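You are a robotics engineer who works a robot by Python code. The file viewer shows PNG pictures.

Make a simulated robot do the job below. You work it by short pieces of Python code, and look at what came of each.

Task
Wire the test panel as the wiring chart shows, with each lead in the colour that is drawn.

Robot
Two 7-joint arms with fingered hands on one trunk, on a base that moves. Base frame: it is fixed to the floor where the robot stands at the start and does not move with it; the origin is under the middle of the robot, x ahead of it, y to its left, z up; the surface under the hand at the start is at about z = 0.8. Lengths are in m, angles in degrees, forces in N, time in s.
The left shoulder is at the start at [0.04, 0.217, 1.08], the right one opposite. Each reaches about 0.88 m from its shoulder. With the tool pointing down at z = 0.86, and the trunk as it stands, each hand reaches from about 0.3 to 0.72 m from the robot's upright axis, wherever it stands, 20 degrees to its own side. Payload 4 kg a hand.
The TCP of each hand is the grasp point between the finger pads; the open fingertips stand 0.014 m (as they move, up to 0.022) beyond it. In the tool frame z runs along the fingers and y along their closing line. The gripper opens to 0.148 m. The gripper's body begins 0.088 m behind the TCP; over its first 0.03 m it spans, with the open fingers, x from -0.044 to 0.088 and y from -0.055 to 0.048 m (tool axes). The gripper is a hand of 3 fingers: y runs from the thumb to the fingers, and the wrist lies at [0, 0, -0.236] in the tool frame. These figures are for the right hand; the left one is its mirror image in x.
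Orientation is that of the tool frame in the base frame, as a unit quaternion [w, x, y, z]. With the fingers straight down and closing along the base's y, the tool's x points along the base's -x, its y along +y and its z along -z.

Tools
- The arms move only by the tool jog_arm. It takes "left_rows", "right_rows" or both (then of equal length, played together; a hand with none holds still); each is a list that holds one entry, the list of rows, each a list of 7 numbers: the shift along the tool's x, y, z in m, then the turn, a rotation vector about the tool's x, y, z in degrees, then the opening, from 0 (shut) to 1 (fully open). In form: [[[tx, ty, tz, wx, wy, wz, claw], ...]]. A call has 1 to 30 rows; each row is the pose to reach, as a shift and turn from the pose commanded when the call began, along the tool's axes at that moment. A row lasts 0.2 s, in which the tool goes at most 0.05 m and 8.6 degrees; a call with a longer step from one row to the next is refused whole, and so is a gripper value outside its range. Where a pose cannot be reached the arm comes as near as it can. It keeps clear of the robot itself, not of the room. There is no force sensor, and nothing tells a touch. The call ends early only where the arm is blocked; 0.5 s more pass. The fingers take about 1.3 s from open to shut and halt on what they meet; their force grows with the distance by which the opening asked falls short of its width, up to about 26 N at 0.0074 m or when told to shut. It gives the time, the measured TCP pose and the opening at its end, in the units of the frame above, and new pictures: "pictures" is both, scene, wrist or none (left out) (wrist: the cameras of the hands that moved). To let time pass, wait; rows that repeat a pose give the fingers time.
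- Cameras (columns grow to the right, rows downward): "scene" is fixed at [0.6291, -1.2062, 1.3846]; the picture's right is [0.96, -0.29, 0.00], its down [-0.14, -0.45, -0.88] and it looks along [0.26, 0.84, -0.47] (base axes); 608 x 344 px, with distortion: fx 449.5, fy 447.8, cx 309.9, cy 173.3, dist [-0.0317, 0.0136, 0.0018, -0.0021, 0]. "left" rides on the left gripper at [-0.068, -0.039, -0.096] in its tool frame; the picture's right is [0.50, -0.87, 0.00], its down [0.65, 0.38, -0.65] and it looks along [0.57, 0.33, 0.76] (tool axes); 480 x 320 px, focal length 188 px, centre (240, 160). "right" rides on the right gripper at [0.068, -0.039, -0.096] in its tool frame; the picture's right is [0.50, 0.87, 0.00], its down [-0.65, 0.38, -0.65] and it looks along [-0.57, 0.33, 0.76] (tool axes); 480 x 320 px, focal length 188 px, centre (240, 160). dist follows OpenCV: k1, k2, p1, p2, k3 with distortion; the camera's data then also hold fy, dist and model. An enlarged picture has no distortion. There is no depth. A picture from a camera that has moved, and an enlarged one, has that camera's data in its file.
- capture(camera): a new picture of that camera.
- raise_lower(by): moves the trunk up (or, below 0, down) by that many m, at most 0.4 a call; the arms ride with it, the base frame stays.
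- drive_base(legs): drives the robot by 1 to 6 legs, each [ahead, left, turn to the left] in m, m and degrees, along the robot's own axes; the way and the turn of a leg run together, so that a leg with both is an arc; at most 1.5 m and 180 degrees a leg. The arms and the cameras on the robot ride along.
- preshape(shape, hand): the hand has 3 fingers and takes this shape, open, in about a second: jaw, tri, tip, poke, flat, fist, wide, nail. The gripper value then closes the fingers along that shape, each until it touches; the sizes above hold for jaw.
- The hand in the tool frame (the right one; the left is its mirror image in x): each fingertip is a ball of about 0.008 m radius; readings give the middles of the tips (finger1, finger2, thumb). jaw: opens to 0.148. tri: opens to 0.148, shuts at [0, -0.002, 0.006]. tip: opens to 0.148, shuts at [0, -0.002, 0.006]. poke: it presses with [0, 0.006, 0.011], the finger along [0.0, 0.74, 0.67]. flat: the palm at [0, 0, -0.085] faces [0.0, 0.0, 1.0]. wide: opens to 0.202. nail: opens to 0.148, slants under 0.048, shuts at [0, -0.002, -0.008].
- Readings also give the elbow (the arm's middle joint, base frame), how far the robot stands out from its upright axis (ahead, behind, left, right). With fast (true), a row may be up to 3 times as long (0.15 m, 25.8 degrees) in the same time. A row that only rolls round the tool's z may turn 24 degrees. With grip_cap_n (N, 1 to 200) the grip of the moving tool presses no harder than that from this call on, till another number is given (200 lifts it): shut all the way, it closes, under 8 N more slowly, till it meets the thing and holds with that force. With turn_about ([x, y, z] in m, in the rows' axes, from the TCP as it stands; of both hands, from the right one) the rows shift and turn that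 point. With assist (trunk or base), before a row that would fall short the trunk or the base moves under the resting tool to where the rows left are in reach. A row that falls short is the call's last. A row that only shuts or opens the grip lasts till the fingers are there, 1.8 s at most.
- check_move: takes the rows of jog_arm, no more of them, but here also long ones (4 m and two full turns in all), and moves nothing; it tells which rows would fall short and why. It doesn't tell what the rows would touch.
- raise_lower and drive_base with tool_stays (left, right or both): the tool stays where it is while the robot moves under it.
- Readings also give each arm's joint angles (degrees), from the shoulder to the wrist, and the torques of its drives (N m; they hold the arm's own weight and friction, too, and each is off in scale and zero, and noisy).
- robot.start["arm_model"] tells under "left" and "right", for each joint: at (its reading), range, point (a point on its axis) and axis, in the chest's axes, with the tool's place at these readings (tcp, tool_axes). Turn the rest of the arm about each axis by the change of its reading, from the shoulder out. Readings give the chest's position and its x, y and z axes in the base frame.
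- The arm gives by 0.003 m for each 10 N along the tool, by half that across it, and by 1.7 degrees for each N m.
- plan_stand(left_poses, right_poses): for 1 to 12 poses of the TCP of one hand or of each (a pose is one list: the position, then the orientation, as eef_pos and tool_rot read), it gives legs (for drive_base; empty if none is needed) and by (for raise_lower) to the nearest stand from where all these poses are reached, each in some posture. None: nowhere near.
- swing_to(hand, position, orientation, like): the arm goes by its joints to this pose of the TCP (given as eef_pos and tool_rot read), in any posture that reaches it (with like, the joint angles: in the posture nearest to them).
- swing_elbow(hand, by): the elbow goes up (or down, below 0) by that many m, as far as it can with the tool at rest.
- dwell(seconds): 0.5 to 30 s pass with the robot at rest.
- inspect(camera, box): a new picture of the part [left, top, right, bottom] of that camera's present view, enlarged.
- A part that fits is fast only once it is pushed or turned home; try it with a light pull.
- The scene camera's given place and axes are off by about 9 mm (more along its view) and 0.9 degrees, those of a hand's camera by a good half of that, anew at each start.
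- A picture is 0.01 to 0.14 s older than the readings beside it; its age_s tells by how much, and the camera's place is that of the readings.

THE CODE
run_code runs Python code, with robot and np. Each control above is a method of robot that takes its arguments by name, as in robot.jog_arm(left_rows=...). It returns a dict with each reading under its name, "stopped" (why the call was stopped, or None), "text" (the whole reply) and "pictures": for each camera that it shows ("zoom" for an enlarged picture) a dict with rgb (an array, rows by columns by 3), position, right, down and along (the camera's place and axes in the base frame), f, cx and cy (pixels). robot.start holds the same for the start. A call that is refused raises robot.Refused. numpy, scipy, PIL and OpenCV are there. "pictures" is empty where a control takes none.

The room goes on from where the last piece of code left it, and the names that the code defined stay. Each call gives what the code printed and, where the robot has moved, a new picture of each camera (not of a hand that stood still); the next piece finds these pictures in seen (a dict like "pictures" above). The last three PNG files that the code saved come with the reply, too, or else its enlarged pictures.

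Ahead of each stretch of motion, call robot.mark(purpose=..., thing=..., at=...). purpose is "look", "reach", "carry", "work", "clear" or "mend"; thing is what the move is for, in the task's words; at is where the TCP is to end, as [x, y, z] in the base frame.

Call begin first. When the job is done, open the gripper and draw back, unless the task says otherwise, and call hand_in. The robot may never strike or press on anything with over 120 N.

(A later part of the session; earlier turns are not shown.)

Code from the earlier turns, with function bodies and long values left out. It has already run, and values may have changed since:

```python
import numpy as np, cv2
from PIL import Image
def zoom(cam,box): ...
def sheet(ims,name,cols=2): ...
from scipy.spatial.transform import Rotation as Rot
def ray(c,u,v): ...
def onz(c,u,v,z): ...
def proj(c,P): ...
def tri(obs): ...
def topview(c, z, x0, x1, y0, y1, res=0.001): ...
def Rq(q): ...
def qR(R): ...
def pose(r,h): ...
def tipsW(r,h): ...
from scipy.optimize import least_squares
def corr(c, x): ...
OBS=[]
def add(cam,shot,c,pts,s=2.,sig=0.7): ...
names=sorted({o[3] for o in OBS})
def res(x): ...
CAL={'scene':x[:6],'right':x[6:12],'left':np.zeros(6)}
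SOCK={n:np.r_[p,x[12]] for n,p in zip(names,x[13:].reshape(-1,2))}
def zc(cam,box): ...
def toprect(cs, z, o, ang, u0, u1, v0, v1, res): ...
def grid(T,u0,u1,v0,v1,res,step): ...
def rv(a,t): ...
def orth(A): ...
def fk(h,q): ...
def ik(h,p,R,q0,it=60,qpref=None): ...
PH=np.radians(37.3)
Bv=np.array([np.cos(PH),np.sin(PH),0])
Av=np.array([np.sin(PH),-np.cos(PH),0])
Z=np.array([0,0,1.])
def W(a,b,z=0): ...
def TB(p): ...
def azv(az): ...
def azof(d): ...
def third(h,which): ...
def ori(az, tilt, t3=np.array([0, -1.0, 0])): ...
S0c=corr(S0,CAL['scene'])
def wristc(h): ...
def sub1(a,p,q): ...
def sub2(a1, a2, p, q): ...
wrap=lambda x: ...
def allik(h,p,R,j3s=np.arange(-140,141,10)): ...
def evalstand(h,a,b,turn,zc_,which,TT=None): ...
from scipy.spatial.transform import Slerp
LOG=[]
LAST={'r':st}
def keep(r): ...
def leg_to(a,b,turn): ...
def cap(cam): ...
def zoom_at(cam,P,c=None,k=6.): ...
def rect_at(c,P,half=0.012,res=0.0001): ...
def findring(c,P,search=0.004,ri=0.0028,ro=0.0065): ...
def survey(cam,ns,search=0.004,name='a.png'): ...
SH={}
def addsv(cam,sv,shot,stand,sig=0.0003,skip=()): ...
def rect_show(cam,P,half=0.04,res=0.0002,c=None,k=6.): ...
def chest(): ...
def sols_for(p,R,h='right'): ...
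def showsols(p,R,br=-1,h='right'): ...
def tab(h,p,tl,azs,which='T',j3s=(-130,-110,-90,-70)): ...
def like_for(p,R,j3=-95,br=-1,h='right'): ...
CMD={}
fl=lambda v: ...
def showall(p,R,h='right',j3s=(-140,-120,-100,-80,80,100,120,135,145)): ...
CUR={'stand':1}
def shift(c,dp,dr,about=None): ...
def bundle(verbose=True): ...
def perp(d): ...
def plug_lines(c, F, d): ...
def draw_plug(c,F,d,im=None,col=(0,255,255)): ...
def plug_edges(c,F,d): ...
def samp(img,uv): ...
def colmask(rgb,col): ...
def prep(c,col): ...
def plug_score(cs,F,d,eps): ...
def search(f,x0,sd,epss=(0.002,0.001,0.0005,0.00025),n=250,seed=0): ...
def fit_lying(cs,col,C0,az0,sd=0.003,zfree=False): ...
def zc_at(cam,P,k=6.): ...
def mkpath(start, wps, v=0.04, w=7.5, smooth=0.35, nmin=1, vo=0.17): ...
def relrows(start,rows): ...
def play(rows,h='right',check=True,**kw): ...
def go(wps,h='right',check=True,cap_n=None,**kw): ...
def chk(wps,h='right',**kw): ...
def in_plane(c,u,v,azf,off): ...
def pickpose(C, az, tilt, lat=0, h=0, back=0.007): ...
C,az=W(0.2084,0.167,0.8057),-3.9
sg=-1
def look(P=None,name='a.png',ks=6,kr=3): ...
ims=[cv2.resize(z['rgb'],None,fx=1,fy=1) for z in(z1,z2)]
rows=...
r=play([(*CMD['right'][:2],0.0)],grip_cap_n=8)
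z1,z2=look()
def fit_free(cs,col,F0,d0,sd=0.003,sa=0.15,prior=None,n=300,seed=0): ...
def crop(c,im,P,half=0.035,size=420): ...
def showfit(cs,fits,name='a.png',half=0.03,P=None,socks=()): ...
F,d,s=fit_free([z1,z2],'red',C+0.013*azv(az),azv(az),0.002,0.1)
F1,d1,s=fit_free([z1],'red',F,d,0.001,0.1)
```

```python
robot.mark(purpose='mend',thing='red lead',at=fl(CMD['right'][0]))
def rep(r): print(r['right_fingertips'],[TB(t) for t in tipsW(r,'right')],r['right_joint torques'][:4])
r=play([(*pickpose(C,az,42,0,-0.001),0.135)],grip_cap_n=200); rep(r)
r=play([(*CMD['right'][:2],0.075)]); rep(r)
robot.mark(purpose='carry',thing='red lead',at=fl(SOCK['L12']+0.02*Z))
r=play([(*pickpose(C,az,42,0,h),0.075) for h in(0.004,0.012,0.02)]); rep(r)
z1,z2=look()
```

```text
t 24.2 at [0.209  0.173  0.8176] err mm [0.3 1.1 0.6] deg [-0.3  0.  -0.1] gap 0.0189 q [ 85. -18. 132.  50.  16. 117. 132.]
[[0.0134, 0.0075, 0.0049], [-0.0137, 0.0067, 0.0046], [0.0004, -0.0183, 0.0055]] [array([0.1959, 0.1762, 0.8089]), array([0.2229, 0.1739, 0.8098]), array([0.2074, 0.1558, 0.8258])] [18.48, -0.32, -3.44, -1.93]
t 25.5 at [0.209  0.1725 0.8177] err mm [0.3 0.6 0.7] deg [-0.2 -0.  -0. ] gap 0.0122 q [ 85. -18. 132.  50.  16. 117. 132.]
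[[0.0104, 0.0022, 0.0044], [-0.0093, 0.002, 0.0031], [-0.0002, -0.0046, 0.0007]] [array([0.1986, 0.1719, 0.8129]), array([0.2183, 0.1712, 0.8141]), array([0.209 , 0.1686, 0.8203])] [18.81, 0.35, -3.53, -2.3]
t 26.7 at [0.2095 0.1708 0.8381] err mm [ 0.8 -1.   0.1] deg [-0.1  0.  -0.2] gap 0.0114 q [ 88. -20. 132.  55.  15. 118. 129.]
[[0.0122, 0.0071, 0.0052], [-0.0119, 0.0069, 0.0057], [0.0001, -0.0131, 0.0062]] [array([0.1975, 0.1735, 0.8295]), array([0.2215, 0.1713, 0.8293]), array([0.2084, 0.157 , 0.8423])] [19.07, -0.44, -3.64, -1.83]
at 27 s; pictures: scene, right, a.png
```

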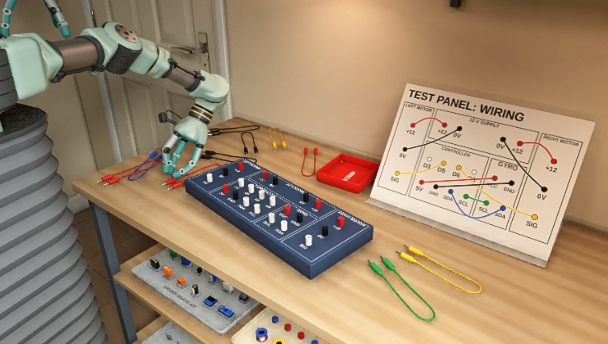

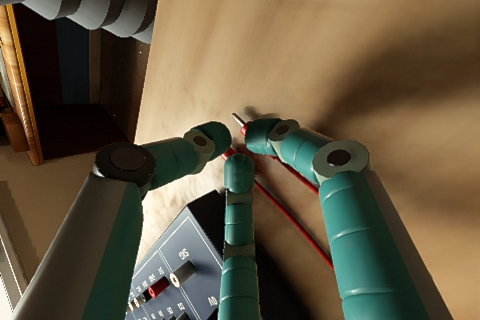

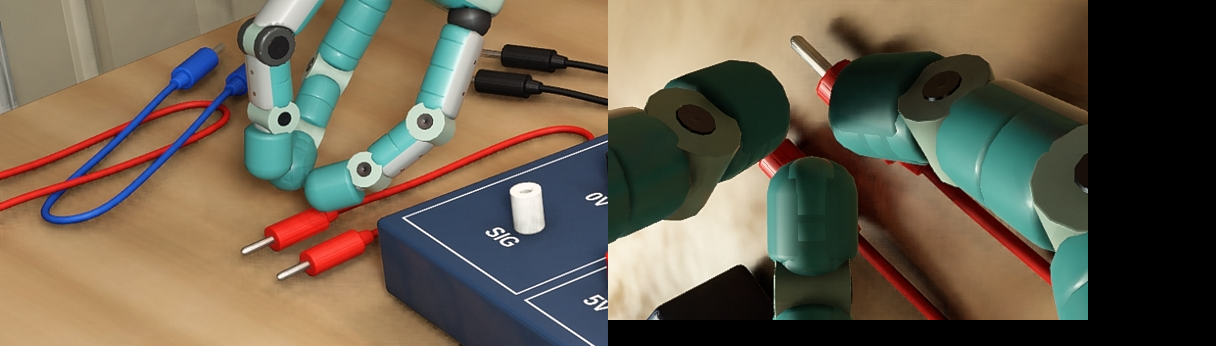

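```python
def oriH(h,az,lean): return ori(az,-lean,third(h,'F'))
def oriP(h,az,flip=False):
    # vertical hand, pin toward finger1's side
    x=azv(az)*(1 if h=='right' else -1)*(-1 if flip else 1); z=-Z; return np.stack([x,np.cross(z,x),z],1)
def tab2(h,stand,p,R,nm,j3s=(-130,-110,-90,-70,-50),br=1):
    a,b,turn,zc_=stand; C=W(a,b,zc_); Rc=rv(Z,PH+np.radians(turn))
    ss=[s for s in allik(h,Rc.T@(W(*p)-C),Rc.T@R,j3s) if s[0][5]*br>0]
    print('%-10s'%nm,('J4 %3d'%ss[0][0][3]) if ss else '',' '.join('%d:(%4d %4d %4d)'%tuple(q[[2,4,5,6]]) for q,e,w in ss))
S_=(0.50,-0.33,0,1.2)
for nm,p,az_ in[('red2',(0.21,0.167,.814),-4),('red1',(0.07,0.07,.814),-5),('blue',(0.045,0.245,.814),-155),('black1',(0.16,0.33,.814),-67)]: tab2('left',(0.47,-0.28,0,1.15),p,oriP('left',az_),nm)
for az_ in(-20,-40,-60):
    for n in('L12','5V','SCL','S12R'): tab2('left',S_,TB(SOCK[n])+[0,0,.02],oriH('left',az_,30),'L %s %d'%(n,az_))
for az_ in(20,40,60):
    for n in('S12L','D5','gSCL','RSIG'): tab2('right',S_,TB(SOCK[n])+[0,0,.02],oriH('right',az_,30),'R %s %d'%(n,az_))
```

```text
red2       J4 109 -130:(-109   68  129) -110:(-121   84  122) -90:(-132   99  114) -70:(-145  115  104) -50:(-165  135   86)
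red1       J4 120 -130:(-121   78  109) -110:(-126   86  105) -90:(-129   92  102) -70:(-133   98   98) -50:(-138  105   93)
blue       J4  77 -130:( -94   71  -64) -110:(-109   83  -66) -90:(-122   94  -71) -70:(-136  106  -77) -50:(-153  119  -87)
black1     J4  58 -130:( -84   73   23) -110:(-104   85   22) -90:(-123   97   18) -70:(-143  109   10) -50:(-165  122    0)
L L12 -20  J4  94 -130:(-127   41  114) -110:(-134   57   99) -90:(-143   71   86) -70:(-153   84   73) -50:(-167   98   57)
L 5V -20   J4 118 -130:(-151   59  139) -110:(-155   75  118) -90:(-162   89  101) -70:(-172  104   82) -50:( 172  119   60)
L SCL -20  J4 112 -130:(-147   61  151) -110:(-156   82  127) -90:(-169  101  104) -70:( 171  119   79) -50:( 146  135   48)
L S12R -20 J4  75 -130:(-117   48  128) -110:(-136   67  114) -90:(-155   84   98) -70:(-176   99   79) -50:( 161  109   59)
L L12 -40  J4  89 -130:(-101   30   74) -110:(-113   46   67) -90:(-124   61   58) -70:(-136   75   48) -50:(-150   90   35)
L 5V -40   J4 115 -130:(-141   43  115) -110:(-142   58   96) -90:(-146   73   81) -70:(-154   87   66) -50:(-166  104   48)
L SCL -40  J4 111 -130:(-144   47  133) -110:(-147   66  109) -90:(-156   84   89) -70:(-169  102   68) -50:( 171  120   42)
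L S12R -40 J4  76 -130:(-107   35  105) -110:(-125   55   93) -90:(-142   72   78) -70:(-160   87   62) -50:( 178  101   43)
L L12 -60  J4  80 -130:( -64   33   19) -110:( -87   47   24) -90:(-104   60   22) -70:(-120   75   17) -50:(-136   90    8)
L 5V -60   J4 108 -130:(-114   30   76) -110:(-119   47   63) -90:(-127   63   52) -70:(-136   79   41) -50:(-148   96   27)
L SCL -60  J4 107 -130:(-127   32  103) -110:(-130   52   82) -90:(-139   71   66) -70:(-151   89   49) -50:(-168  109   28)
L S12R -60 J4  71 -130:( -78   29   59) -110:(-104   47   59) -90:(-124   64   50) -70:(-143   80   38) -50:(-164   95   23)
R S12L 20  J4  78 -130:(-118   45  123) -110:(-134   63  110) -90:(-151   80   94) -70:(-169   94   77) -50:( 170  106   58)
R D5 20    J4  98 -130:(-136   53  142) -110:(-147   73  121) -90:(-161   91  101) -70:(-179  108   80) -50:( 158  122   54)
R gSCL 20  J4 123 -130:(-156   64  143) -110:(-159   80  121) -90:(-166   95  103) -70:(-177  109   83) -50:( 166  126   58)
R RSIG 20  J4 129 -130:(-158   61  128) -110:(-157   72  112) -90:(-160   82   98) -70:(-164   92   85) -50:(-171  105   69)
R S12L 40  J4  76 -130:(-103   33   95) -110:(-120   51   85) -90:(-136   68   73) -70:(-153   83   58) -50:(-172   97   41)
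R D5 40    J4  97 -130:(-129   39  121) -110:(-137   58  101) -90:(-148   76   83) -70:(-162   93   65) -50:( 178  110   43)
R gSCL 40  J4 120 -130:(-148   47  121) -110:(-147   63  101) -90:(-151   77   85) -70:(-158   92   69) -50:(-170  108   49)
R RSIG 40  J4 124 -130:(-142   44  101) -110:(-140   55   86) -90:(-142   66   75) -70:(-145   77   65) -50:(-151   90   52)
R S12L 60  J4  70 -130:( -70   30   44) -110:( -97   46   47) -90:(-117   62   41) -70:(-136   78   32) -50:(-156   93   18)
R D5 60    J4  92 -130:(-103   27   81) -110:(-116   47   69) -90:(-130   66   57) -70:(-144   84   43) -50:(-163  102   25)
R gSCL 60  J4 114 -130:(-125   33   87) -110:(-126   50   70) -90:(-132   65   58) -70:(-140   81   46) -50:(-152   99   30)
R RSIG 60  J4 116 -130:(-111   33   58) -110:(-115   47   50) -90:(-120   59   43) -70:(-126   71   36) -50:(-134   85   27)
at 27 s; pictures: none, as the robot has not moved
```

```python
robot.mark(purpose='clear',thing='red lead',at=fl(W(0.36,0.14,1.10)))
r=go([(W(0.225,0.171,0.91),ori(-4,38),0.2),(W(0.36,0.14,1.10),ori(0,5),0.45)])
robot.mark(purpose='reach',thing='red lead',at=fl(W(0.21,0.167,0.814)))
r=keep(robot.drive_base(legs=[leg_to(0.49,-0.32,0)])); print(r['text']); print(TB(np.r_[r['robot x, y, heading'][:2],0]),TB(r['left_eef_pos']),TB(r['right_eef_pos']))
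CUR['stand']=2
```

```text
Traceback (most recent call last):
  File "code32", line 3, in <module>
    r=go([(W(0.225,0.171,0.91),ori(-4,38),0.2),(W(0.36,0.14,1.10),ori(0,5),0.45)])
  File "code23", line 36, in go
    return play(mkpath(CMD[h],wps,**kw),h,check,**({'grip_cap_n':cap_n} if cap_n else {}))
  File "code23", line 29, in play
    if not t.startswith('every row'): raise RuntimeError(t)
                                      ^^^^^^^^^^^^^^^^^^^^^
RuntimeError: right hand would fall short: row 7, 8, 9 (row 7: the arm would meet the robot's body; short by 0.036 m and 5.0 degrees; another posture of the arm reaches the last pose; with assist the robot looks for a place from which the rows are in reach)
right fingertips at the last pose, as now bent (base frame): [[0.63, -0.229, 1.094], [0.645, -0.248, 1.093], [0.621, -0.251, 1.095]]
at 27 s; pictures: scene
```

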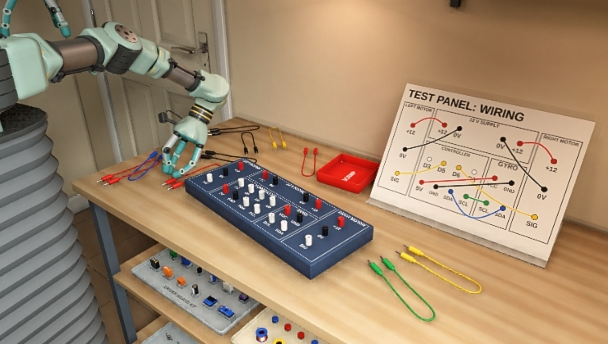

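```python
for e in [(W(0.30,0.19,1.0),ori(-4,20),0.35),(W(0.36,0.2,1.02),ori(-4,20),0.35),(W(0.27,0.19,0.98),ori(-4,30),0.35)]:
    chk([(W(0.225,0.171,0.90),ori(-4,38),0.2),e])
```

```text
every row is in reach
right fingertips at the last pose, as now bent (base frame): [[0.633, -0.152, 0.992], [0.646, -0.172, 0.992], [0.624, -0.172, 0.999]]
every row is in reach
right fingertips at the last pose, as now bent (base frame): [[0.677, -0.194, 1.012], [0.69, -0.214, 1.012], [0.668, -0.214, 1.019]]
every row is in reach
right fingertips at the last pose, as now bent (base frame): [[0.613, -0.129, 0.971], [0.627, -0.149, 0.971], [0.606, -0.148, 0.981]]
at 27 s; pictures: scene
```

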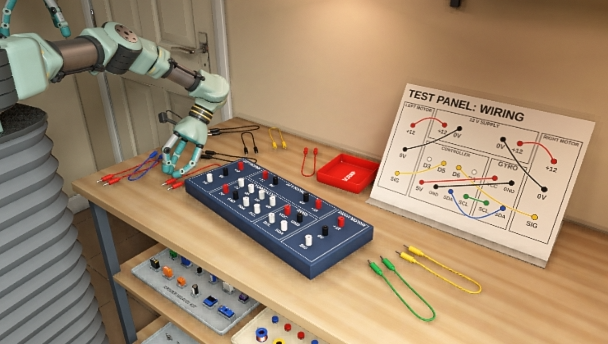

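```python
robot.mark(purpose='clear',thing='red lead',at=fl(W(0.30,0.19,1.0)))
r=go([(W(0.225,0.171,0.90),ori(-4,38),0.2),(W(0.30,0.19,1.0),ori(-4,20),0.35)])
robot.mark(purpose='reach',thing='red lead',at=fl(W(0.21,0.167,0.814)))
r=keep(robot.drive_base(legs=[leg_to(0.49,-0.32,0)])); print(r['text']); print(TB(np.r_[r['robot x, y, heading'][:2],0]),TB(r['left_eef_pos']),TB(r['right_eef_pos']))
CUR['stand']=2
```

```text
t 28.5 at [0.3005 0.1901 0.9998] err mm [ 0.5  0.1 -0.2] deg [-0.   0.  -0.2] gap 0.0521 q [118. -22. 133.  90.  20.  93. 120.]
t: 31.6
left_eef_pos: [0.579, -0.2339, 1.1804]
left_tool_rot: [-0.001, -0.32, 0.948, 0.0]
left_finger_gap: 0.1481
left_shape: jaw
left_fingertips: [[-0.0709, 0.0419, 0.0063], [0.0714, 0.0406, 0.0062], [-0.0001, -0.0813, 0.0059]]
left_joint angles: [118.9, 36.7, -88.1, 106.2, -107.0, 126.6, -62.2]
left_joint torques: [13.67, -1.46, 5.6, -2.52, 0.06, -0.21, 0.03]
left_elbow: [0.3374, -0.1033, 1.3531]
right_eef_pos: [0.8651, -0.5424, 1.0019]
right_tool_rot: [-0.096, 0.544, 0.821, -0.147]
right_finger_gap: 0.0521
right_shape: tip
right_fingertips: [[0.0286, 0.0158, 0.0065], [-0.0293, 0.0174, 0.0053], [0.0004, -0.0335, 0.0055]]
right_joint angles: [118.2, -22.0, 133.3, 89.9, 20.4, 93.5, 120.3]
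right_joint torques: [16.6, 1.47, -5.75, -2.41, -0.16, 0.16, -0.03]
right_elbow: [0.6832, -0.4814, 1.344]
trunk travel left (down, up): [-0.369, 0.136]
robot x, y, heading: [0.3435, -0.6209, 37.5]
stands out: [0.601, 0.276, 0.476, 0.329]
chest position: [0.3451, -0.6165, 1.1982]
chest axes: [[0.7954, 0.6061, -0.0048], [-0.6061, 0.7954, -0.0012], [0.0031, 0.0039, 1.0]]
[ 0.4862 -0.319   0.    ] [0.3211 0.1029 1.1804] [0.7398 0.1435 1.0019]
at 32 s; pictures: scene, right, left
```

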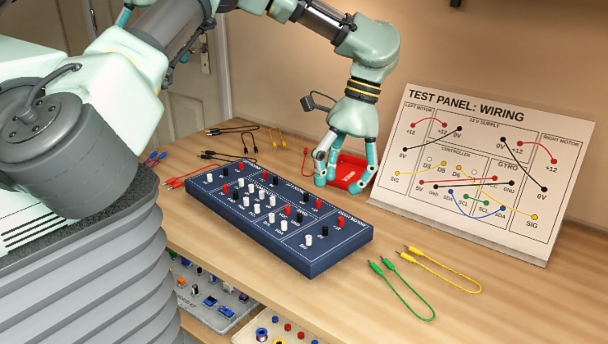

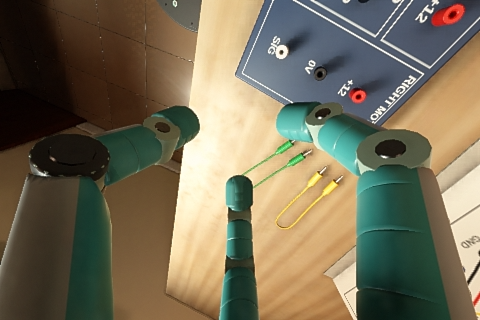

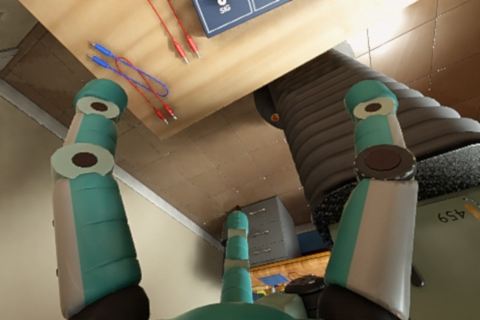

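```python
def survey(cam,ns,search=0.004,name='a.png',thr=0,maxd=0.45):
    c=cap(cam); out={}; vs=[]
    for n in ns:
        if cam!='scene' and (np.linalg.norm(SOCK[n]-c['position'])>maxd or (c['position'][2]-SOCK[n][2])/np.linalg.norm(SOCK[n]-c['position'])<0.35): continue
        u,v=proj(corr(c,CAL[cam]),SOCK[n])[0]; h,w=c['rgb'].shape[:2]
        if not(6<u<w-6 and 6<v<h-6): continue
        z=zoom_at(cam,SOCK[n],c)
        if z is None: continue
        zz=corr(z,CAL[cam]); Q,s,vis=findring(zz,SOCK[n],search)
        vis=cv2.resize(vis,(130,130),interpolation=cv2.INTER_AREA); cv2.putText(vis,'%s %.1f'%(n,s),(2,12),0,0.42,(255,255,0)); vs.append(vis)
        if s>thr: out[n]=(z,proj(zz,Q)[0],Q,s)
    if vs and name: sheet(vs,name,cols=min(8,len(vs)))
    print(cam,{n:tuple(np.round((TB(o[2])-TB(SOCK[n]))[:2]*1000,1).tolist()) for n,o in out.items()})
    return out
sv=survey('right',names,0.006,'b.png',4.3); addsv('right',sv,4,2)
CMD['right']=[*pose(LAST['r'],'right'),0.35]
CMD['left']=[*pose(LAST['r'],'left'),1.0]; CMD['left'][1]=ori(azof(CMD['left'][1]@np.array([0,-1,0])),0)
Rp=oriP('left',-4); pm=W(0.25,0.14,1.02); Rm=CMD['left'][1]@rv([0,0,1],np.radians(-88))
print(np.degrees(Rot.from_matrix(CMD['left'][1].T@Rp).as_rotvec()))
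robot.mark(purpose='reach',thing='red lead',at=fl(W(0.21,0.167,0.814)))
wps=[(pm,Rm,0.55),(W(0.213,0.167,0.90),Rp,0.19)]
chk(wps,'left',w=8.0)
```

```text
right {'R0': (0.7, -3.6), 'R12': (1.0, -3.8), 'RSIG': (0.8, -3.9), 'S12R': (0.6, -3.6)}
[  -0.       -0.     -175.9955]
every row is in reach
left fingertips at the last pose, as now bent (base frame): [[0.526, -0.184, 0.895], [0.645, -0.106, 0.895], [0.518, -0.043, 0.895]]
at 32 s; pictures: scene, b.png
```

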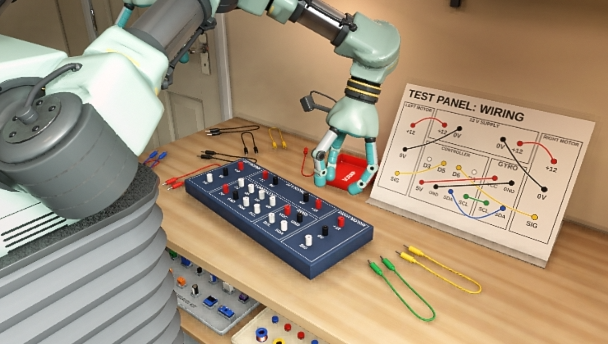

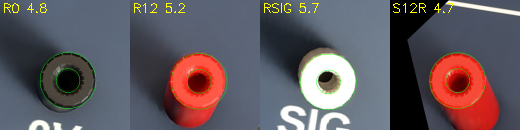

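```python
r=go(wps,'left',w=8.0); print(r['left_fingertips'])
p=W(0.60,0.15,1.04); R=oriH('right',40,32); lk=like_for(p,R,-105,1); print(np.round(lk))
robot.mark(purpose='reach',thing='hanging plug of the red lead',at=fl(p))
r=keep(robot.swing_to(hand='right',position=fl(p),orientation=qR(R),like=lk)); print(r['t'],r['right_joint angles'],TB(r['right_elbow']),r['left_fingertips'])
CMD['right']=[p,R,0.35]
```

```text
t 37.4 at [0.213  0.1643 0.9018] err mm [-0.  -2.7  1.8] deg [-0.1  0.1 -0.1] gap 0.0267 q [  68.   48.  -70.  104. -143.  119.   98.]
[[-0.0186, 0.0102, 0.0062], [0.0193, 0.011, 0.0061], [-0.0003, -0.0215, 0.006]]
[ 108.   47. -105.  129. -124.   68.   90.]
Traceback (most recent call last):
  File "code36", line 5, in <module>
    r=keep(robot.swing_to(hand='right',position=fl(p),orientation=qR(R),like=lk)); print(r['t'],r['right_joint angles'],TB(r['right_elbow']),r['left_fingertips'])
           ~~~~~~~~~~~~~~^^^^^^^^^^^^^^^^^^^^^^^^^^^^^^^^^^^^^^^^^^^^^^^^^^^^^^^
Refused: it found no way there; nothing moved
at 37 s; pictures: scene, left
```

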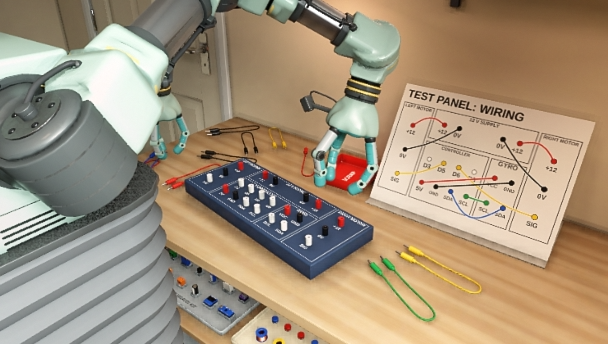

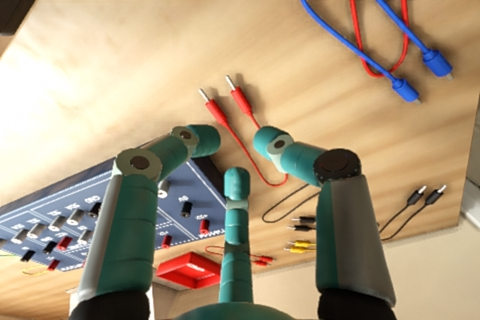

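```python
done=False
for tb,az_,ln in [((0.62,0.22,1.08),40,32),((0.66,0.25,1.15),40,32),((0.70,0.3,1.2),30,45),((0.74,0.2,1.1),40,10),((0.74,0.2,1.2),40,10)]:
    p=W(*tb); R=oriH('right',az_,ln)
    for j3 in(-100,-70):
        lk=like_for(p,R,j3,1)
        try:
            r=keep(robot.swing_to(hand='right',position=fl(p),orientation=qR(R),like=lk)); done=True
            print(tb,np.round(lk),r['t'],r['right_joint angles'],TB(r['right_elbow'])); CMD['right']=[p,R,0.35]; break
        except robot.Refused as e: print(tb,j3,e)
    if done: break
```

```text
(0.62, 0.22, 1.08) -100 it found no way there; nothing moved
(0.62, 0.22, 1.08) [  87.   45.  -70.  113. -128.   94.   59.] 47.5 [88.2, 44.8, -69.9, 113.4, -127.5, 95.1, 59.6] [ 0.9412 -0.0036  1.1955]
at 48 s; pictures: scene, right
```

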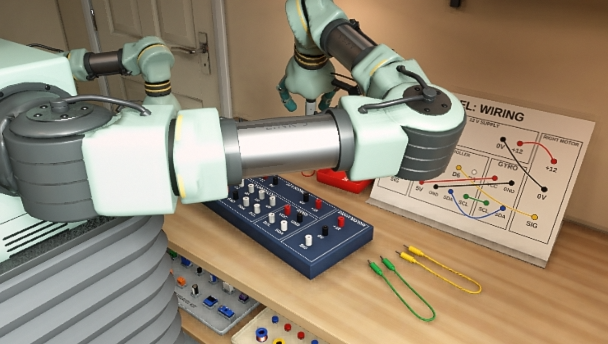

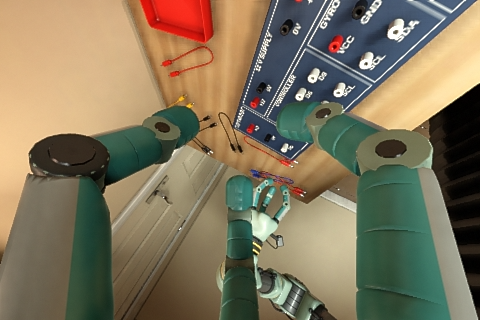

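```python
svr=survey('right',names,0.007,'a.png',4.3)
cl=cap('left'); zl=zoom('left',[90,150,250,257]); Image.fromarray(cv2.resize(zl['rgb'],None,fx=2,fy=2,interpolation=cv2.INTER_CUBIC)).save('b.png')
print({n:np.round(2*proj(zl,SOCK[n])[0]) for n in names})
```

```text
right {'D6': (1.8, -0.9), 'D9': (1.9, -0.8), 'S0R': (2.5, -0.8), 'S12L': (1.7, -0.9), 'SCL': (1.7, -0.7), 'VCC': (1.6, -0.6), 'gSCL': (1.8, -0.8), 'gSDA': (1.9, -0.7)}
{'5V': array([149., 333.]), 'D3': array([309., 437.]), 'D5': array([183., 474.]), 'D6': array([ 69., 509.]), 'D9': array([-37., 540.]), 'GND': array([ 19., 378.]), 'L0': array([578., 373.]), 'L12': array([695., 476.]), 'LSIG': array([431., 243.]), 'R0': array([-381.,  653.]), 'R12': array([-222.,  708.]), 'RSIG': array([-567.,  590.]), 'S0L': array([351., 595.]), 'S0R': array([ 77., 661.]), 'S12L': array([463., 568.]), 'S12R': array([-11., 683.]), 'SCL': array([-211.,  459.]), 'SDA': array([-101.,  420.]), 'VCC': array([-162.,  577.]), 'gGND': array([-252.,  604.]), 'gSCL': array([-338.,  503.]), 'gSDA': array([-429.,  535.])}
at 48 s; pictures: a.png, b.png
```

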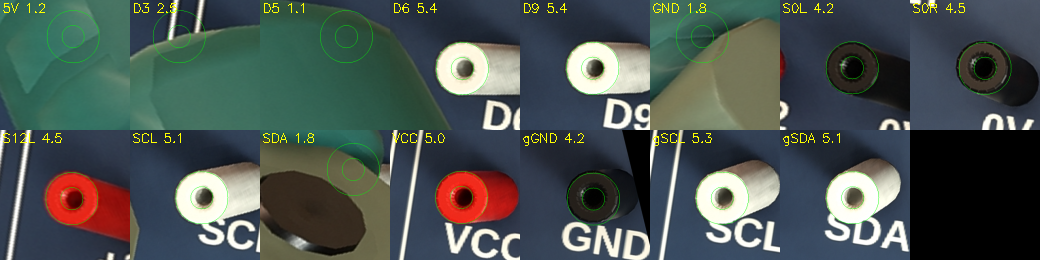

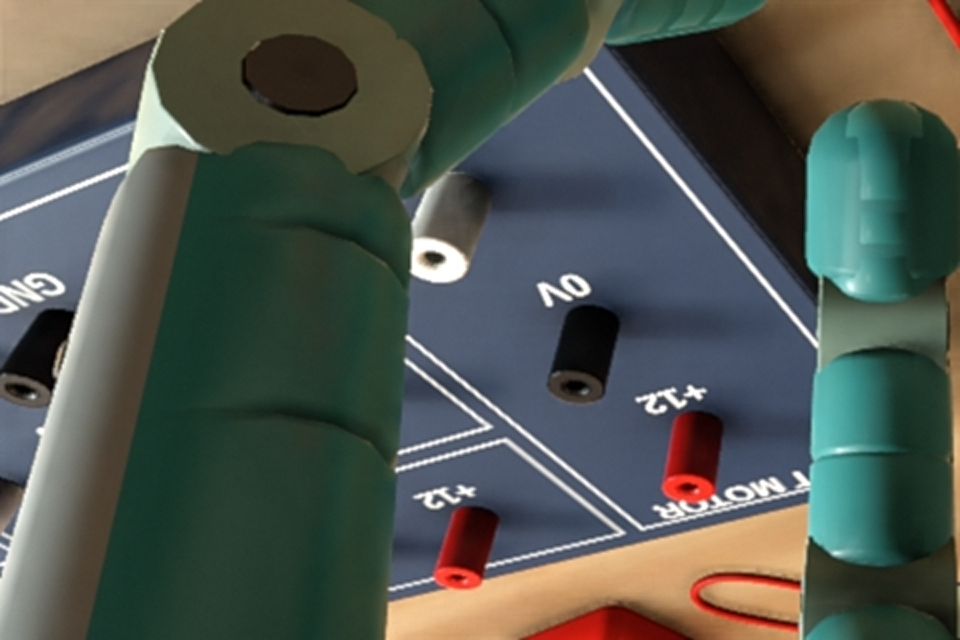

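```python
addsv('right',svr,5,2,skip=('S0R',))
svl=survey('left',names,0.010,'b.png',3.9)
def bundle(verbose=True,maxshots=40):
    shots=sorted({o[1] for o in OBS if o[0]!='scene'}); stands=sorted({SH[s] for s in shots}-{CUR['stand']})
    ns=len(names); i0=19+2*ns; i1=i0+6*len(shots); ci={'scene':0,'right':6,'left':12}
    groups={}
    for o in OBS: groups.setdefault(o[1],[]).append(o)
    G=[]
    for s,os_ in groups.items():
        c=os_[0][2]; xy=np.array([[(o[4]-o[2]['cx'])/o[2]['f'],(o[5]-o[2]['cy'])/o[2]['f']] for o in os_]); sg=np.array([o[6]/o[2]['f'] for o in os_])
        A=orth(np.stack([c['right'],c['down'],c['along']],1).astype(float))
        G.append((s,os_[0][0],np.array(c['position']),A,xy,sg,[names.index(o[3]) for o in os_]))
    rvm=lambda v:cv2.Rodrigues(np.array(v,float))[0]
    piv=W(0.4,-0.3)
    def res(x):
        P=np.c_[x[19:i0].reshape(-1,2),np.full(ns,x[18])]; r=[]; Rk={k:rvm(x[i+3:i+6]) for k,i in ci.items()}
        for s,cam,o,A,xy,sg,idx in G:
            o=o+A@x[ci[cam]:ci[cam]+3]; A=A@Rk[cam]
            if cam!='scene':
                e=x[i0+6*shots.index(s):][:6]; o=o+e[:3]; A=rvm(e[3:])@A
                if SH[s] in stands:
                    e=x[i1+3*stands.index(SH[s]):][:3]; Q=rvm([0,0,e[2]]); o=piv+Q@(o-piv)+np.r_[e[:2],0]; A=Q@A
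            X=(P[idx]-o)@A; r.append(((X[:,:2]/X[:,2:]-xy)/sg[:,None]).ravel())
        r.append((x[:6]-np.array([0,-.003,0,-.002,-.014,-.018]))/np.array([.007,.007,.012,.01,.01,.01])); r.append(x[6:18]/np.tile([.004,.004,.012,.007,.007,.007],2))
        r.append(x[i0:i1]/np.tile([.0006]*3+[.002]*3,len(shots))); r.append(x[i1:]/np.tile([.003,.003,.004],len(stands)))
        r.append([(x[18]-0.858)/0.001])
        return np.concatenate(r)
    x0=np.r_[CAL['scene'],CAL['right'],CAL['left'],SOCK['5V'][2],np.ravel([SOCK[n][:2] for n in names]),np.zeros(6*len(shots)+3*len(stands))]
    sol=least_squares(res,x0,x_scale=0.002,loss='soft_l1',f_scale=1.5,max_nfev=25); x=sol.x
    for k,i in ci.items(): CAL[k]=x[i:i+6]
    for n,p in zip(names,x[19:i0].reshape(-1,2)): SOCK[n]=np.r_[p,x[18]]
    sd=np.sqrt(np.diag(np.linalg.inv(sol.jac.T@sol.jac)))
    if verbose:
        for k,i in ci.items(): print(k,np.round(x[i:i+6]*1000,1),'+-',np.round(sd[i:i+6]*1000,1))
        print('z',round(x[18],4),'cost',round(sol.cost,1),len(sol.fun),'last shots',np.round(x[i0:i1].reshape(-1,6)[-3:]*1000,1).tolist(),'stands',np.round(x[i1:]*1000,1),'5V',TB(SOCK['5V']),round(np.linalg.norm(SOCK['LSIG']-SOCK['RSIG']),4))
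```

```text
left {'GND': (4.5, 3.3), 'L0': (4.5, 4.0), 'L12': (5.5, 3.9), 'LSIG': (3.7, 4.0), 'S12L': (6.7, 3.8), 'SCL': (5.6, 2.4), 'SDA': (5.0, 2.7)}
at 48 s; pictures: b.png
```

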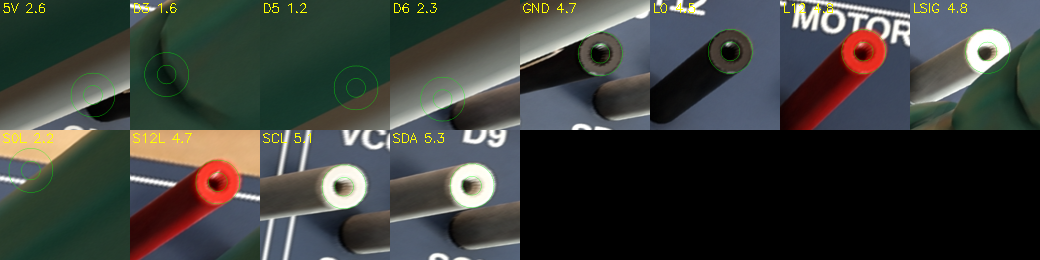

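```python
addsv('left',svl,6,2); bundle()
P=W(0.224,0.165,0.806); c1=zc_at('left',P,4); c2=zc_at('scene',P); fits=[]
for a_ in(0.209,0.242):
    for cs_ in([c1],[c2]):
        C_,az_,s=fit_lying(cs_,'red',W(a_,0.166,0.8057),-4); print(TB(C_),round(az_,1),round(s,2))
        if cs_[0] is c1: fits.append((C_+0.013*azv(az_),azv(az_)))
showfit([c1,c2],fits,P=P,half=0.045)
def tipview(h,name='b.png',k=2.5):
    r=LAST['r']; p,R=pose(r,h); z=zc_at(h,p+0.006*R[:,2],k); im=cv2.resize(z['rgb'],None,fx=1.5,fy=1.5,interpolation=cv2.INTER_CUBIC)
    for t in tipsW(r,h):
        u,v=proj(z,t)[0]*1.5
        for rr in(.001,.0095): cv2.circle(im,(int(u),int(v)),int(1.5*z['f']*rr/((t-z['position'])@z['along'])),(255,0,0),1)
    return im
sheet([tipview('left'),tipview('right')],'b.png')
```

```text
scene [ -3.5  -2.7  -4.8  -2.1 -10.5 -14.6] +- [2.7 2.  3.6 1.8 2.8 1.9]
right [  1.8   0.4  11.4  -0.9 -11.6  13.7] +- [0.8 1.  1.1 1.9 2.  2.5]
left [-1.2 -2.7 -5.3  6.3  5.8 -2.4] +- [1.6 1.6 1.8 3.6 3.6 3. ]
z 0.8581 cost 14.3 237 last shots [[0.2, 0.2, -0.1, 0.5, -0.4, 0.3], [0.0, -0.1, 0.0, -0.0, 0.0, -0.3], [-0.0, -0.0, -0.0, 0.2, 0.5, 0.4]] stands [-2.2 -0.6 -2.2  0.1 -0.9 -0.5] 5V [0.4113 0.175  0.8581] 0.356
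[0.21   0.1644 0.8057] -3.0 0.9
[0.2113 0.1651 0.8057] -27.7 0.14
[0.2404 0.1599 0.8057] -2.3 0.84
[0.2353 0.1604 0.8057] 27.0 0.18
at 48 s; pictures: a.png, b.png
```

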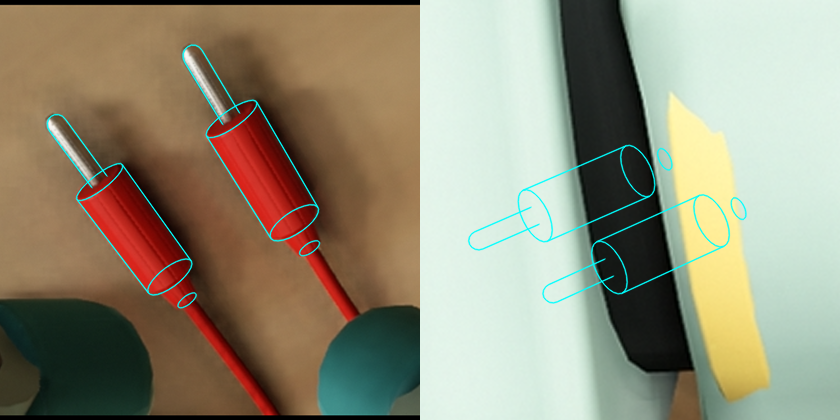

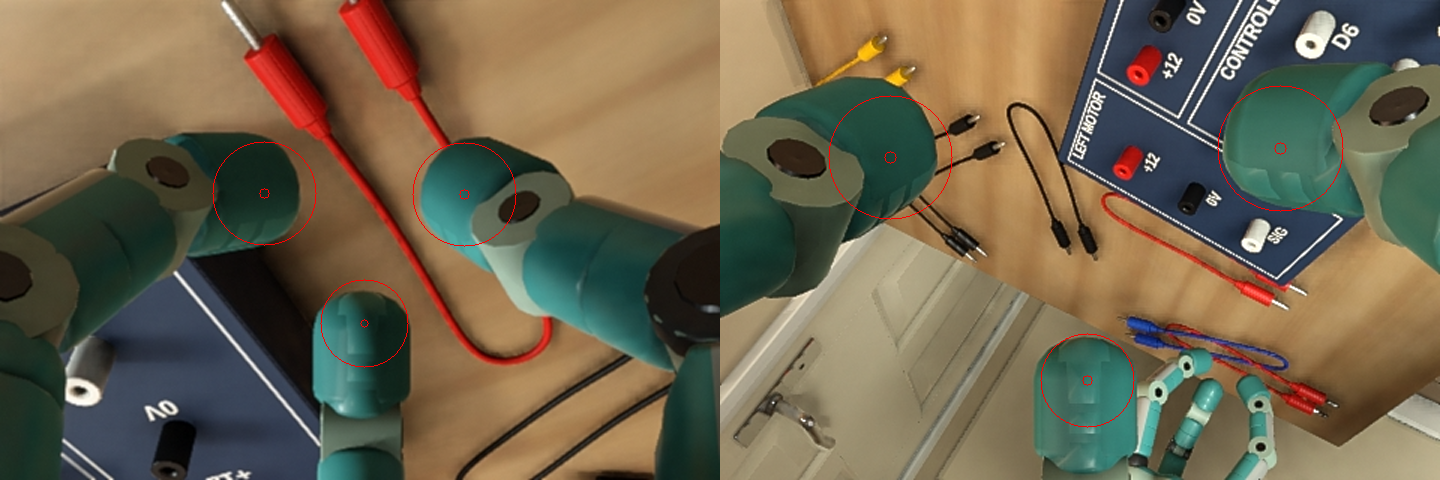

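```python
def sync(h,r,g=0.6):
    pm,Rm=pose(r,h); CMD[h][0]=CMD[h][0]+g*(pm-CMD[h][0]); CMD[h][1]=Rot.from_rotvec(0.6*g*Rot.from_matrix(Rm@CMD[h][1].T).as_rotvec()).as_matrix()@CMD[h][1]
def play2(rows,check=True,gain=0.6,quiet=False,**kw):
    n=max(len(v) for v in rows.values()); rows={h:list(v)+[v[-1]]*(n-len(v)) for h,v in rows.items()}
    k=int(np.ceil(n/30)); m=int(np.ceil(n/k))
    for i in range(0,n,m):
        args={h+'_rows':[relrows(CMD[h],v[i:i+m])] for h,v in rows.items()}
        if check:
            t=robot.check_move(**args)['text']
            if not t.startswith('every row'): raise RuntimeError(t)
        r=keep(robot.jog_arm(**args,**kw))
        for h,v in rows.items():
            CMD[h]=list(v[i:i+m][-1]); pm,Rm=pose(r,h); err=pm-CMD[h][0]; ea=np.degrees(Rot.from_matrix(Rm@CMD[h][1].T).as_rotvec())
            if not quiet: print(h[0].upper(),'t',r['t'],TB(pm),'err',np.round(1000*np.array([err@Av,err@Bv,err[2]]),1),ea.round(1),'gap',r[h+'_finger_gap'],'q',np.round(r[h+'_joint angles']).astype(int).tolist())
            if gain and np.linalg.norm(err)<0.006: sync(h,r,gain)
        if r.get('stopped'): raise RuntimeError(r['stopped'])
    return r
def paths(wps,**kw):
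    n=max([len(mkpath(CMD[h],w,**kw)) for h,w in wps.items()]); kw=dict(kw); kw['nmin']=n
    return {h:mkpath(CMD[h],w,**kw) for h,w in wps.items()}
def mv(left=None,right=None,check=True,gain=0.6,cap_n=None,quiet=False,**kw):
    wps={h:w for h,w in(('left',left),('right',right)) if w}
    return play2(paths(wps,**kw),check,gain,quiet,**({'grip_cap_n':cap_n} if cap_n else {}))
def chk2(left=None,right=None,**kw):
    rows=paths({h:w for h,w in(('left',left),('right',right)) if w},**kw); k=int(np.ceil(len(list(rows.values())[0])/30))
    print(robot.check_move(**{h+'_rows':[relrows(CMD[h],v[::-1][::k][::-1])] for h,v in rows.items()})['text'].split('\n')[0])
def tips(h): return np.round(1000*np.array(LAST['r'][h+'_fingertips']),1).tolist()
sync('left',LAST['r'],0.9); sync('right',LAST['r'],0.5)
def tablepick(h,C,az,flip=False,yoff=-0.0045,o=0.19,z=0.814):
    R=oriP(h,az,flip); p=np.r_[C[:2],z]-yoff*R[:,1]
    robot.mark(purpose='reach',thing=THING,at=fl(p))
    mv(**{h:[(p+0.025*Z,R,o),(p,R,o)]},v=0.022,gain=0,smooth=0.3); print(tips(h))
    play2({h:[(p,R,0.0)]},gain=0,grip_cap_n=6); print(tips(h))
    return p,R
THING='red lead'
p,R=tablepick('left',W(0.2100,0.1644),-3)
robot.mark(purpose='carry',thing=THING,at=fl(W(0.35,0.2,1.3)))
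play2({'left':[(p+h*Z,R,0.0) for h in(0.006,0.016,0.03)]}); print(tips('left'))
Image.fromarray(zc_at('left',CMD['left'][0],2.5)['rgb']).save('a.png')
```

```text
L t 49.1 [0.213  0.1633 0.8154] err [-1.5 -0.9  1.4] [ 0.3 -0.  -0.1] gap 0.0271 q [60, 47, -71, 100, -146, 109, 102]
[[-18.6, 10.2, 6.2], [19.3, 11.0, 6.1], [-0.3, -21.5, 6.0]]
L t 50.0 [0.2126 0.1648 0.8166] err [-1.9  0.6  2.6] [ 0.4 -0.1 -0.1] gap 0.0129 q [60, 47, -71, 100, -146, 109, 102]
[[-14.6, 7.7, 7.6], [14.4, 8.0, 7.0], [-0.1, -16.2, 7.9]]
L t 51.2 [0.2134 0.165  0.8436] err [-1.1  0.8 -0.4] [ 0.3 -0.  -0.2] gap 0.013 q [63, 48, -71, 102, -145, 112, 101]
[[-8.7, 6.9, 4.2], [9.8, 6.6, 4.1], [-0.1, -14.6, 6.5]]
at 51 s; pictures: scene, left, a.png
```

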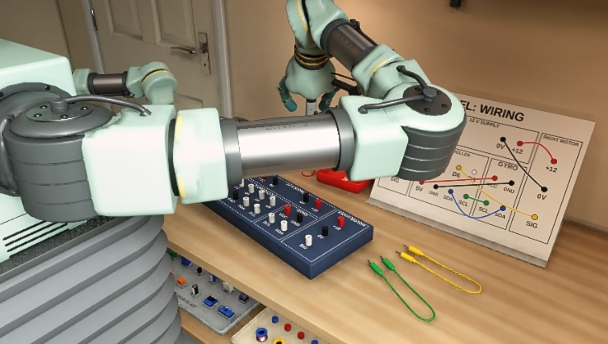

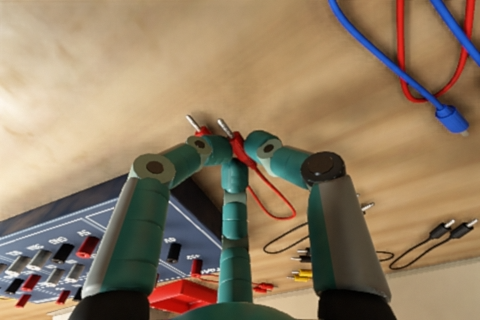

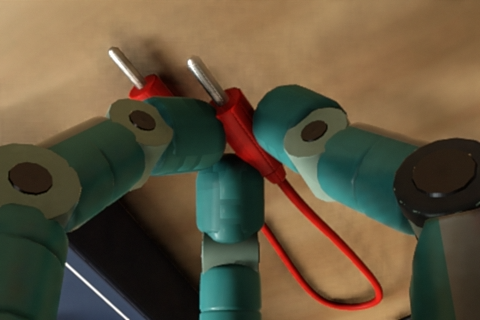

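```python
p,R=pose(LAST['r'],'left')
c1=zc_at('left',p+0.006*R[:,2],3); c2=zc_at('right',p,6)
F,d,s=fit_free([c1],'red',p+R@np.array([-0.013,-0.004,0.007]),-R[:,0],0.003,0.1,n=400); print(R.T@(F-p)*1000,R.T@d,s)
showfit([c1,c2],[(F,d)],half=0.035)
```

```text
[-14.3359  -1.9896   8.3985] [-0.9974 -0.0059 -0.0722] 0.5058858
at 51 s; pictures: a.png
```

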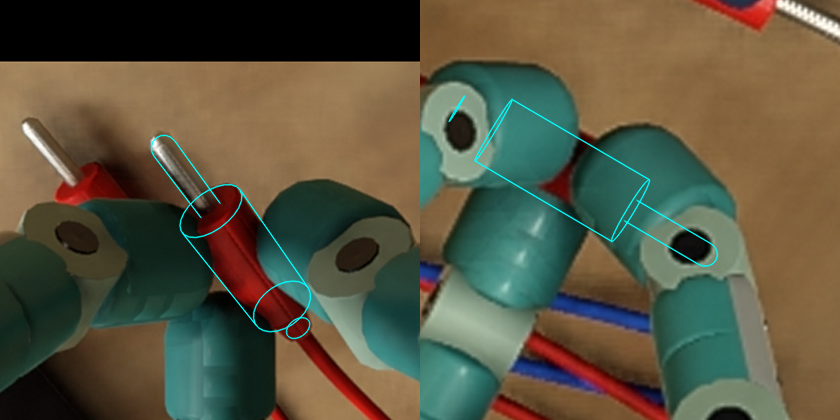

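```python
RH=oriH('left',-40,32); RB=oriH('right',40,32)
Rmid=Rot.from_matrix([CMD['left'][1],RH]); Rmid=Slerp([0,1],Rmid)(0.6).as_matrix()
L=[(W(0.225,0.175,1.15),Rmid,0.0),(W(0.33,0.19,1.29),RH,0.0)]
Rr=[(W(0.49,0.14,1.02),RB,0.35)]
chk2(L,Rr,v=0.03)
r=mv(L,Rr,v=0.03); print(tips('left'))
Image.fromarray(zoom('right',[120,40,360,200])['rgb']).save('a.png')
```

```text
every row is in reach
L t 55.2 [0.3299 0.1904 1.2905] err [-0.1  0.4  0.5] [-0.   0.2  0.2] gap 0.0128 q [112, 39, -63, 97, -121, 122, 43]
R t 55.2 [0.4904 0.1403 1.0192] err [ 0.4  0.3 -0.8] [-0.1  0.1  0.1] gap 0.0523 q [84, 28, -77, 127, -147, 102, 86]
[[-8.3, 6.7, 3.8], [7.8, 7.1, 3.8], [-0.1, -14.6, 6.5]]
at 55 s; pictures: scene, right, left, a.png
```

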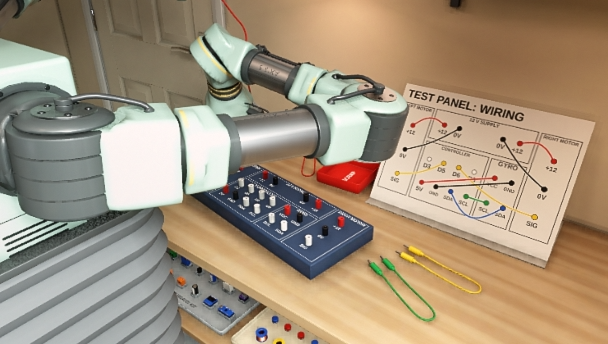

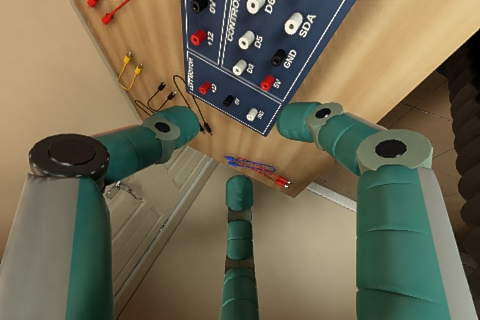

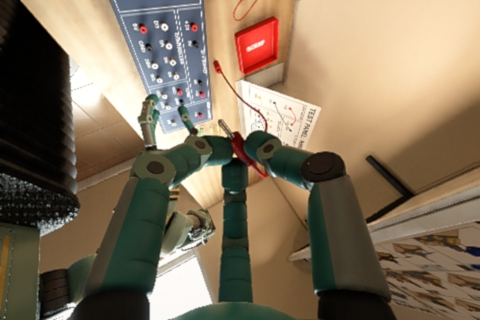

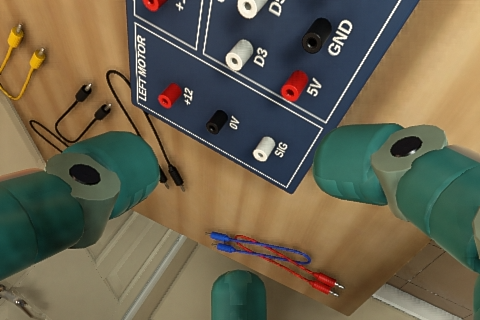

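```python
zl=zc('left',[170,40,290,120]); zs_=zc('scene',[180,0,380,130]); cr=corr(cap('right'),CAL['right'])
sheet([zl['rgb'],zs_['rgb']],'a.png')
cl=corr(cap('left'),CAL['left']); o,d=ray(cl,216,66)
for t in(0.25,0.3,0.35,0.4): P=o+t*d; print(t,TB(P),proj(cr,P)[0],proj(S0c,P)[0])
sv=survey('right',names,0.004,'b.png',4.3); addsv('right',sv,7,2)
```

```text
0.25 [0.3505 0.2281 1.1482] [ 92.7775 284.3773] [214.555   55.9113]
0.3 [0.3775 0.2401 1.1079] [ 99.89   236.8094] [228.3624  74.5666]
0.35 [0.4045 0.2522 1.0676] [107.2353 187.6837] [241.8407  92.7866]
0.4 [0.4315 0.2643 1.0273] [114.8253 136.9224] [254.9968 110.58  ]
right {'5V': (-1.2, -0.8), 'D3': (-0.7, -1.0), 'D5': (-1.0, -0.8), 'L12': (-0.9, -1.1), 'LSIG': (-0.7, -1.1), 'S12L': (-1.1, -0.7), 'SDA': (-1.2, -0.6)}
at 60 s; pictures: a.png, b.png
```

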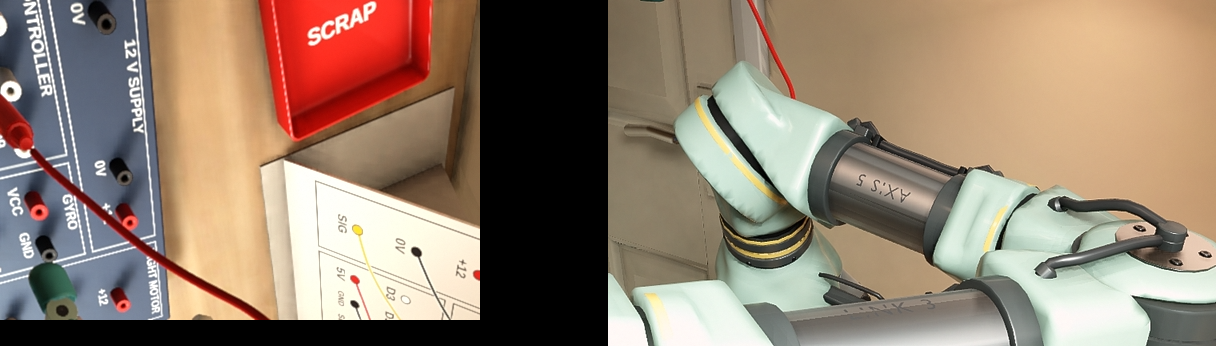

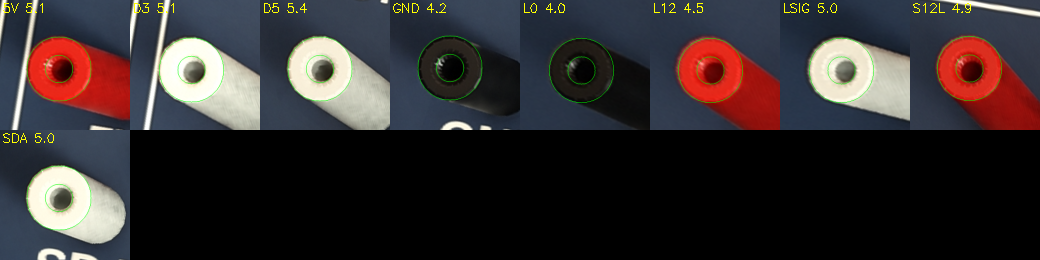

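```python
import time
ims=[];t0=time.time()
for i in range(12):
    z=zoom('left',[140,20,290,140]); im=cv2.resize(z['rgb'],(240,160),interpolation=cv2.INTER_AREA); cv2.putText(im,'%.2f'%(time.time()-t0),(2,12),0,0.45,(255,255,0)); ims.append(im); time.sleep(0.12)
sheet(ims,'a.png',cols=6)
```

```text
at 63 s; pictures: a.png
```

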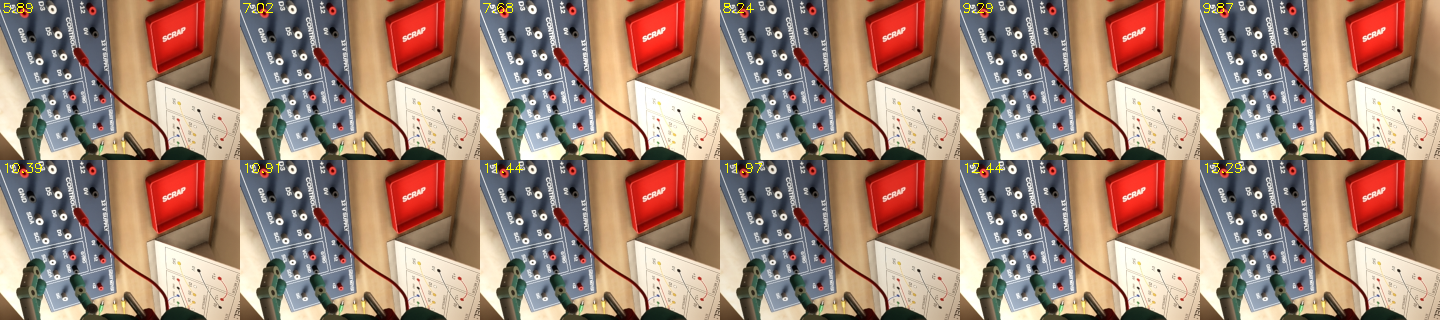

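```python
cl=corr(cap('left'),CAL['left']); cr=corr(cap('right'),CAL['right']); cs_=corr(cap('scene'),CAL['scene'])
zl=zc('left',[140,40,220,94])
sheet([cl['rgb'],cr['rgb'],zl['rgb'],cs_['rgb'][:320,100:580]],'a.png')
o,d=ray(cl,177,69)
for t in(0.25,0.3,0.35,0.4): P=o+t*d; print(t,TB(P),proj(cr,P)[0],proj(cs_,P)[0])
```

```text
0.25 [0.3446 0.1852 1.1364] [137.7108 293.8823] [197.4392  64.4858]
0.3 [0.3704 0.1887 1.0937] [154.2622 249.4509] [208.5739  85.1288]
0.35 [0.3962 0.1922 1.0511] [171.2105 203.9541] [219.5359 105.452 ]
0.4 [0.4221 0.1957 1.0084] [188.5701 157.3533] [230.3257 125.4551]
at 63 s; pictures: a.png
```

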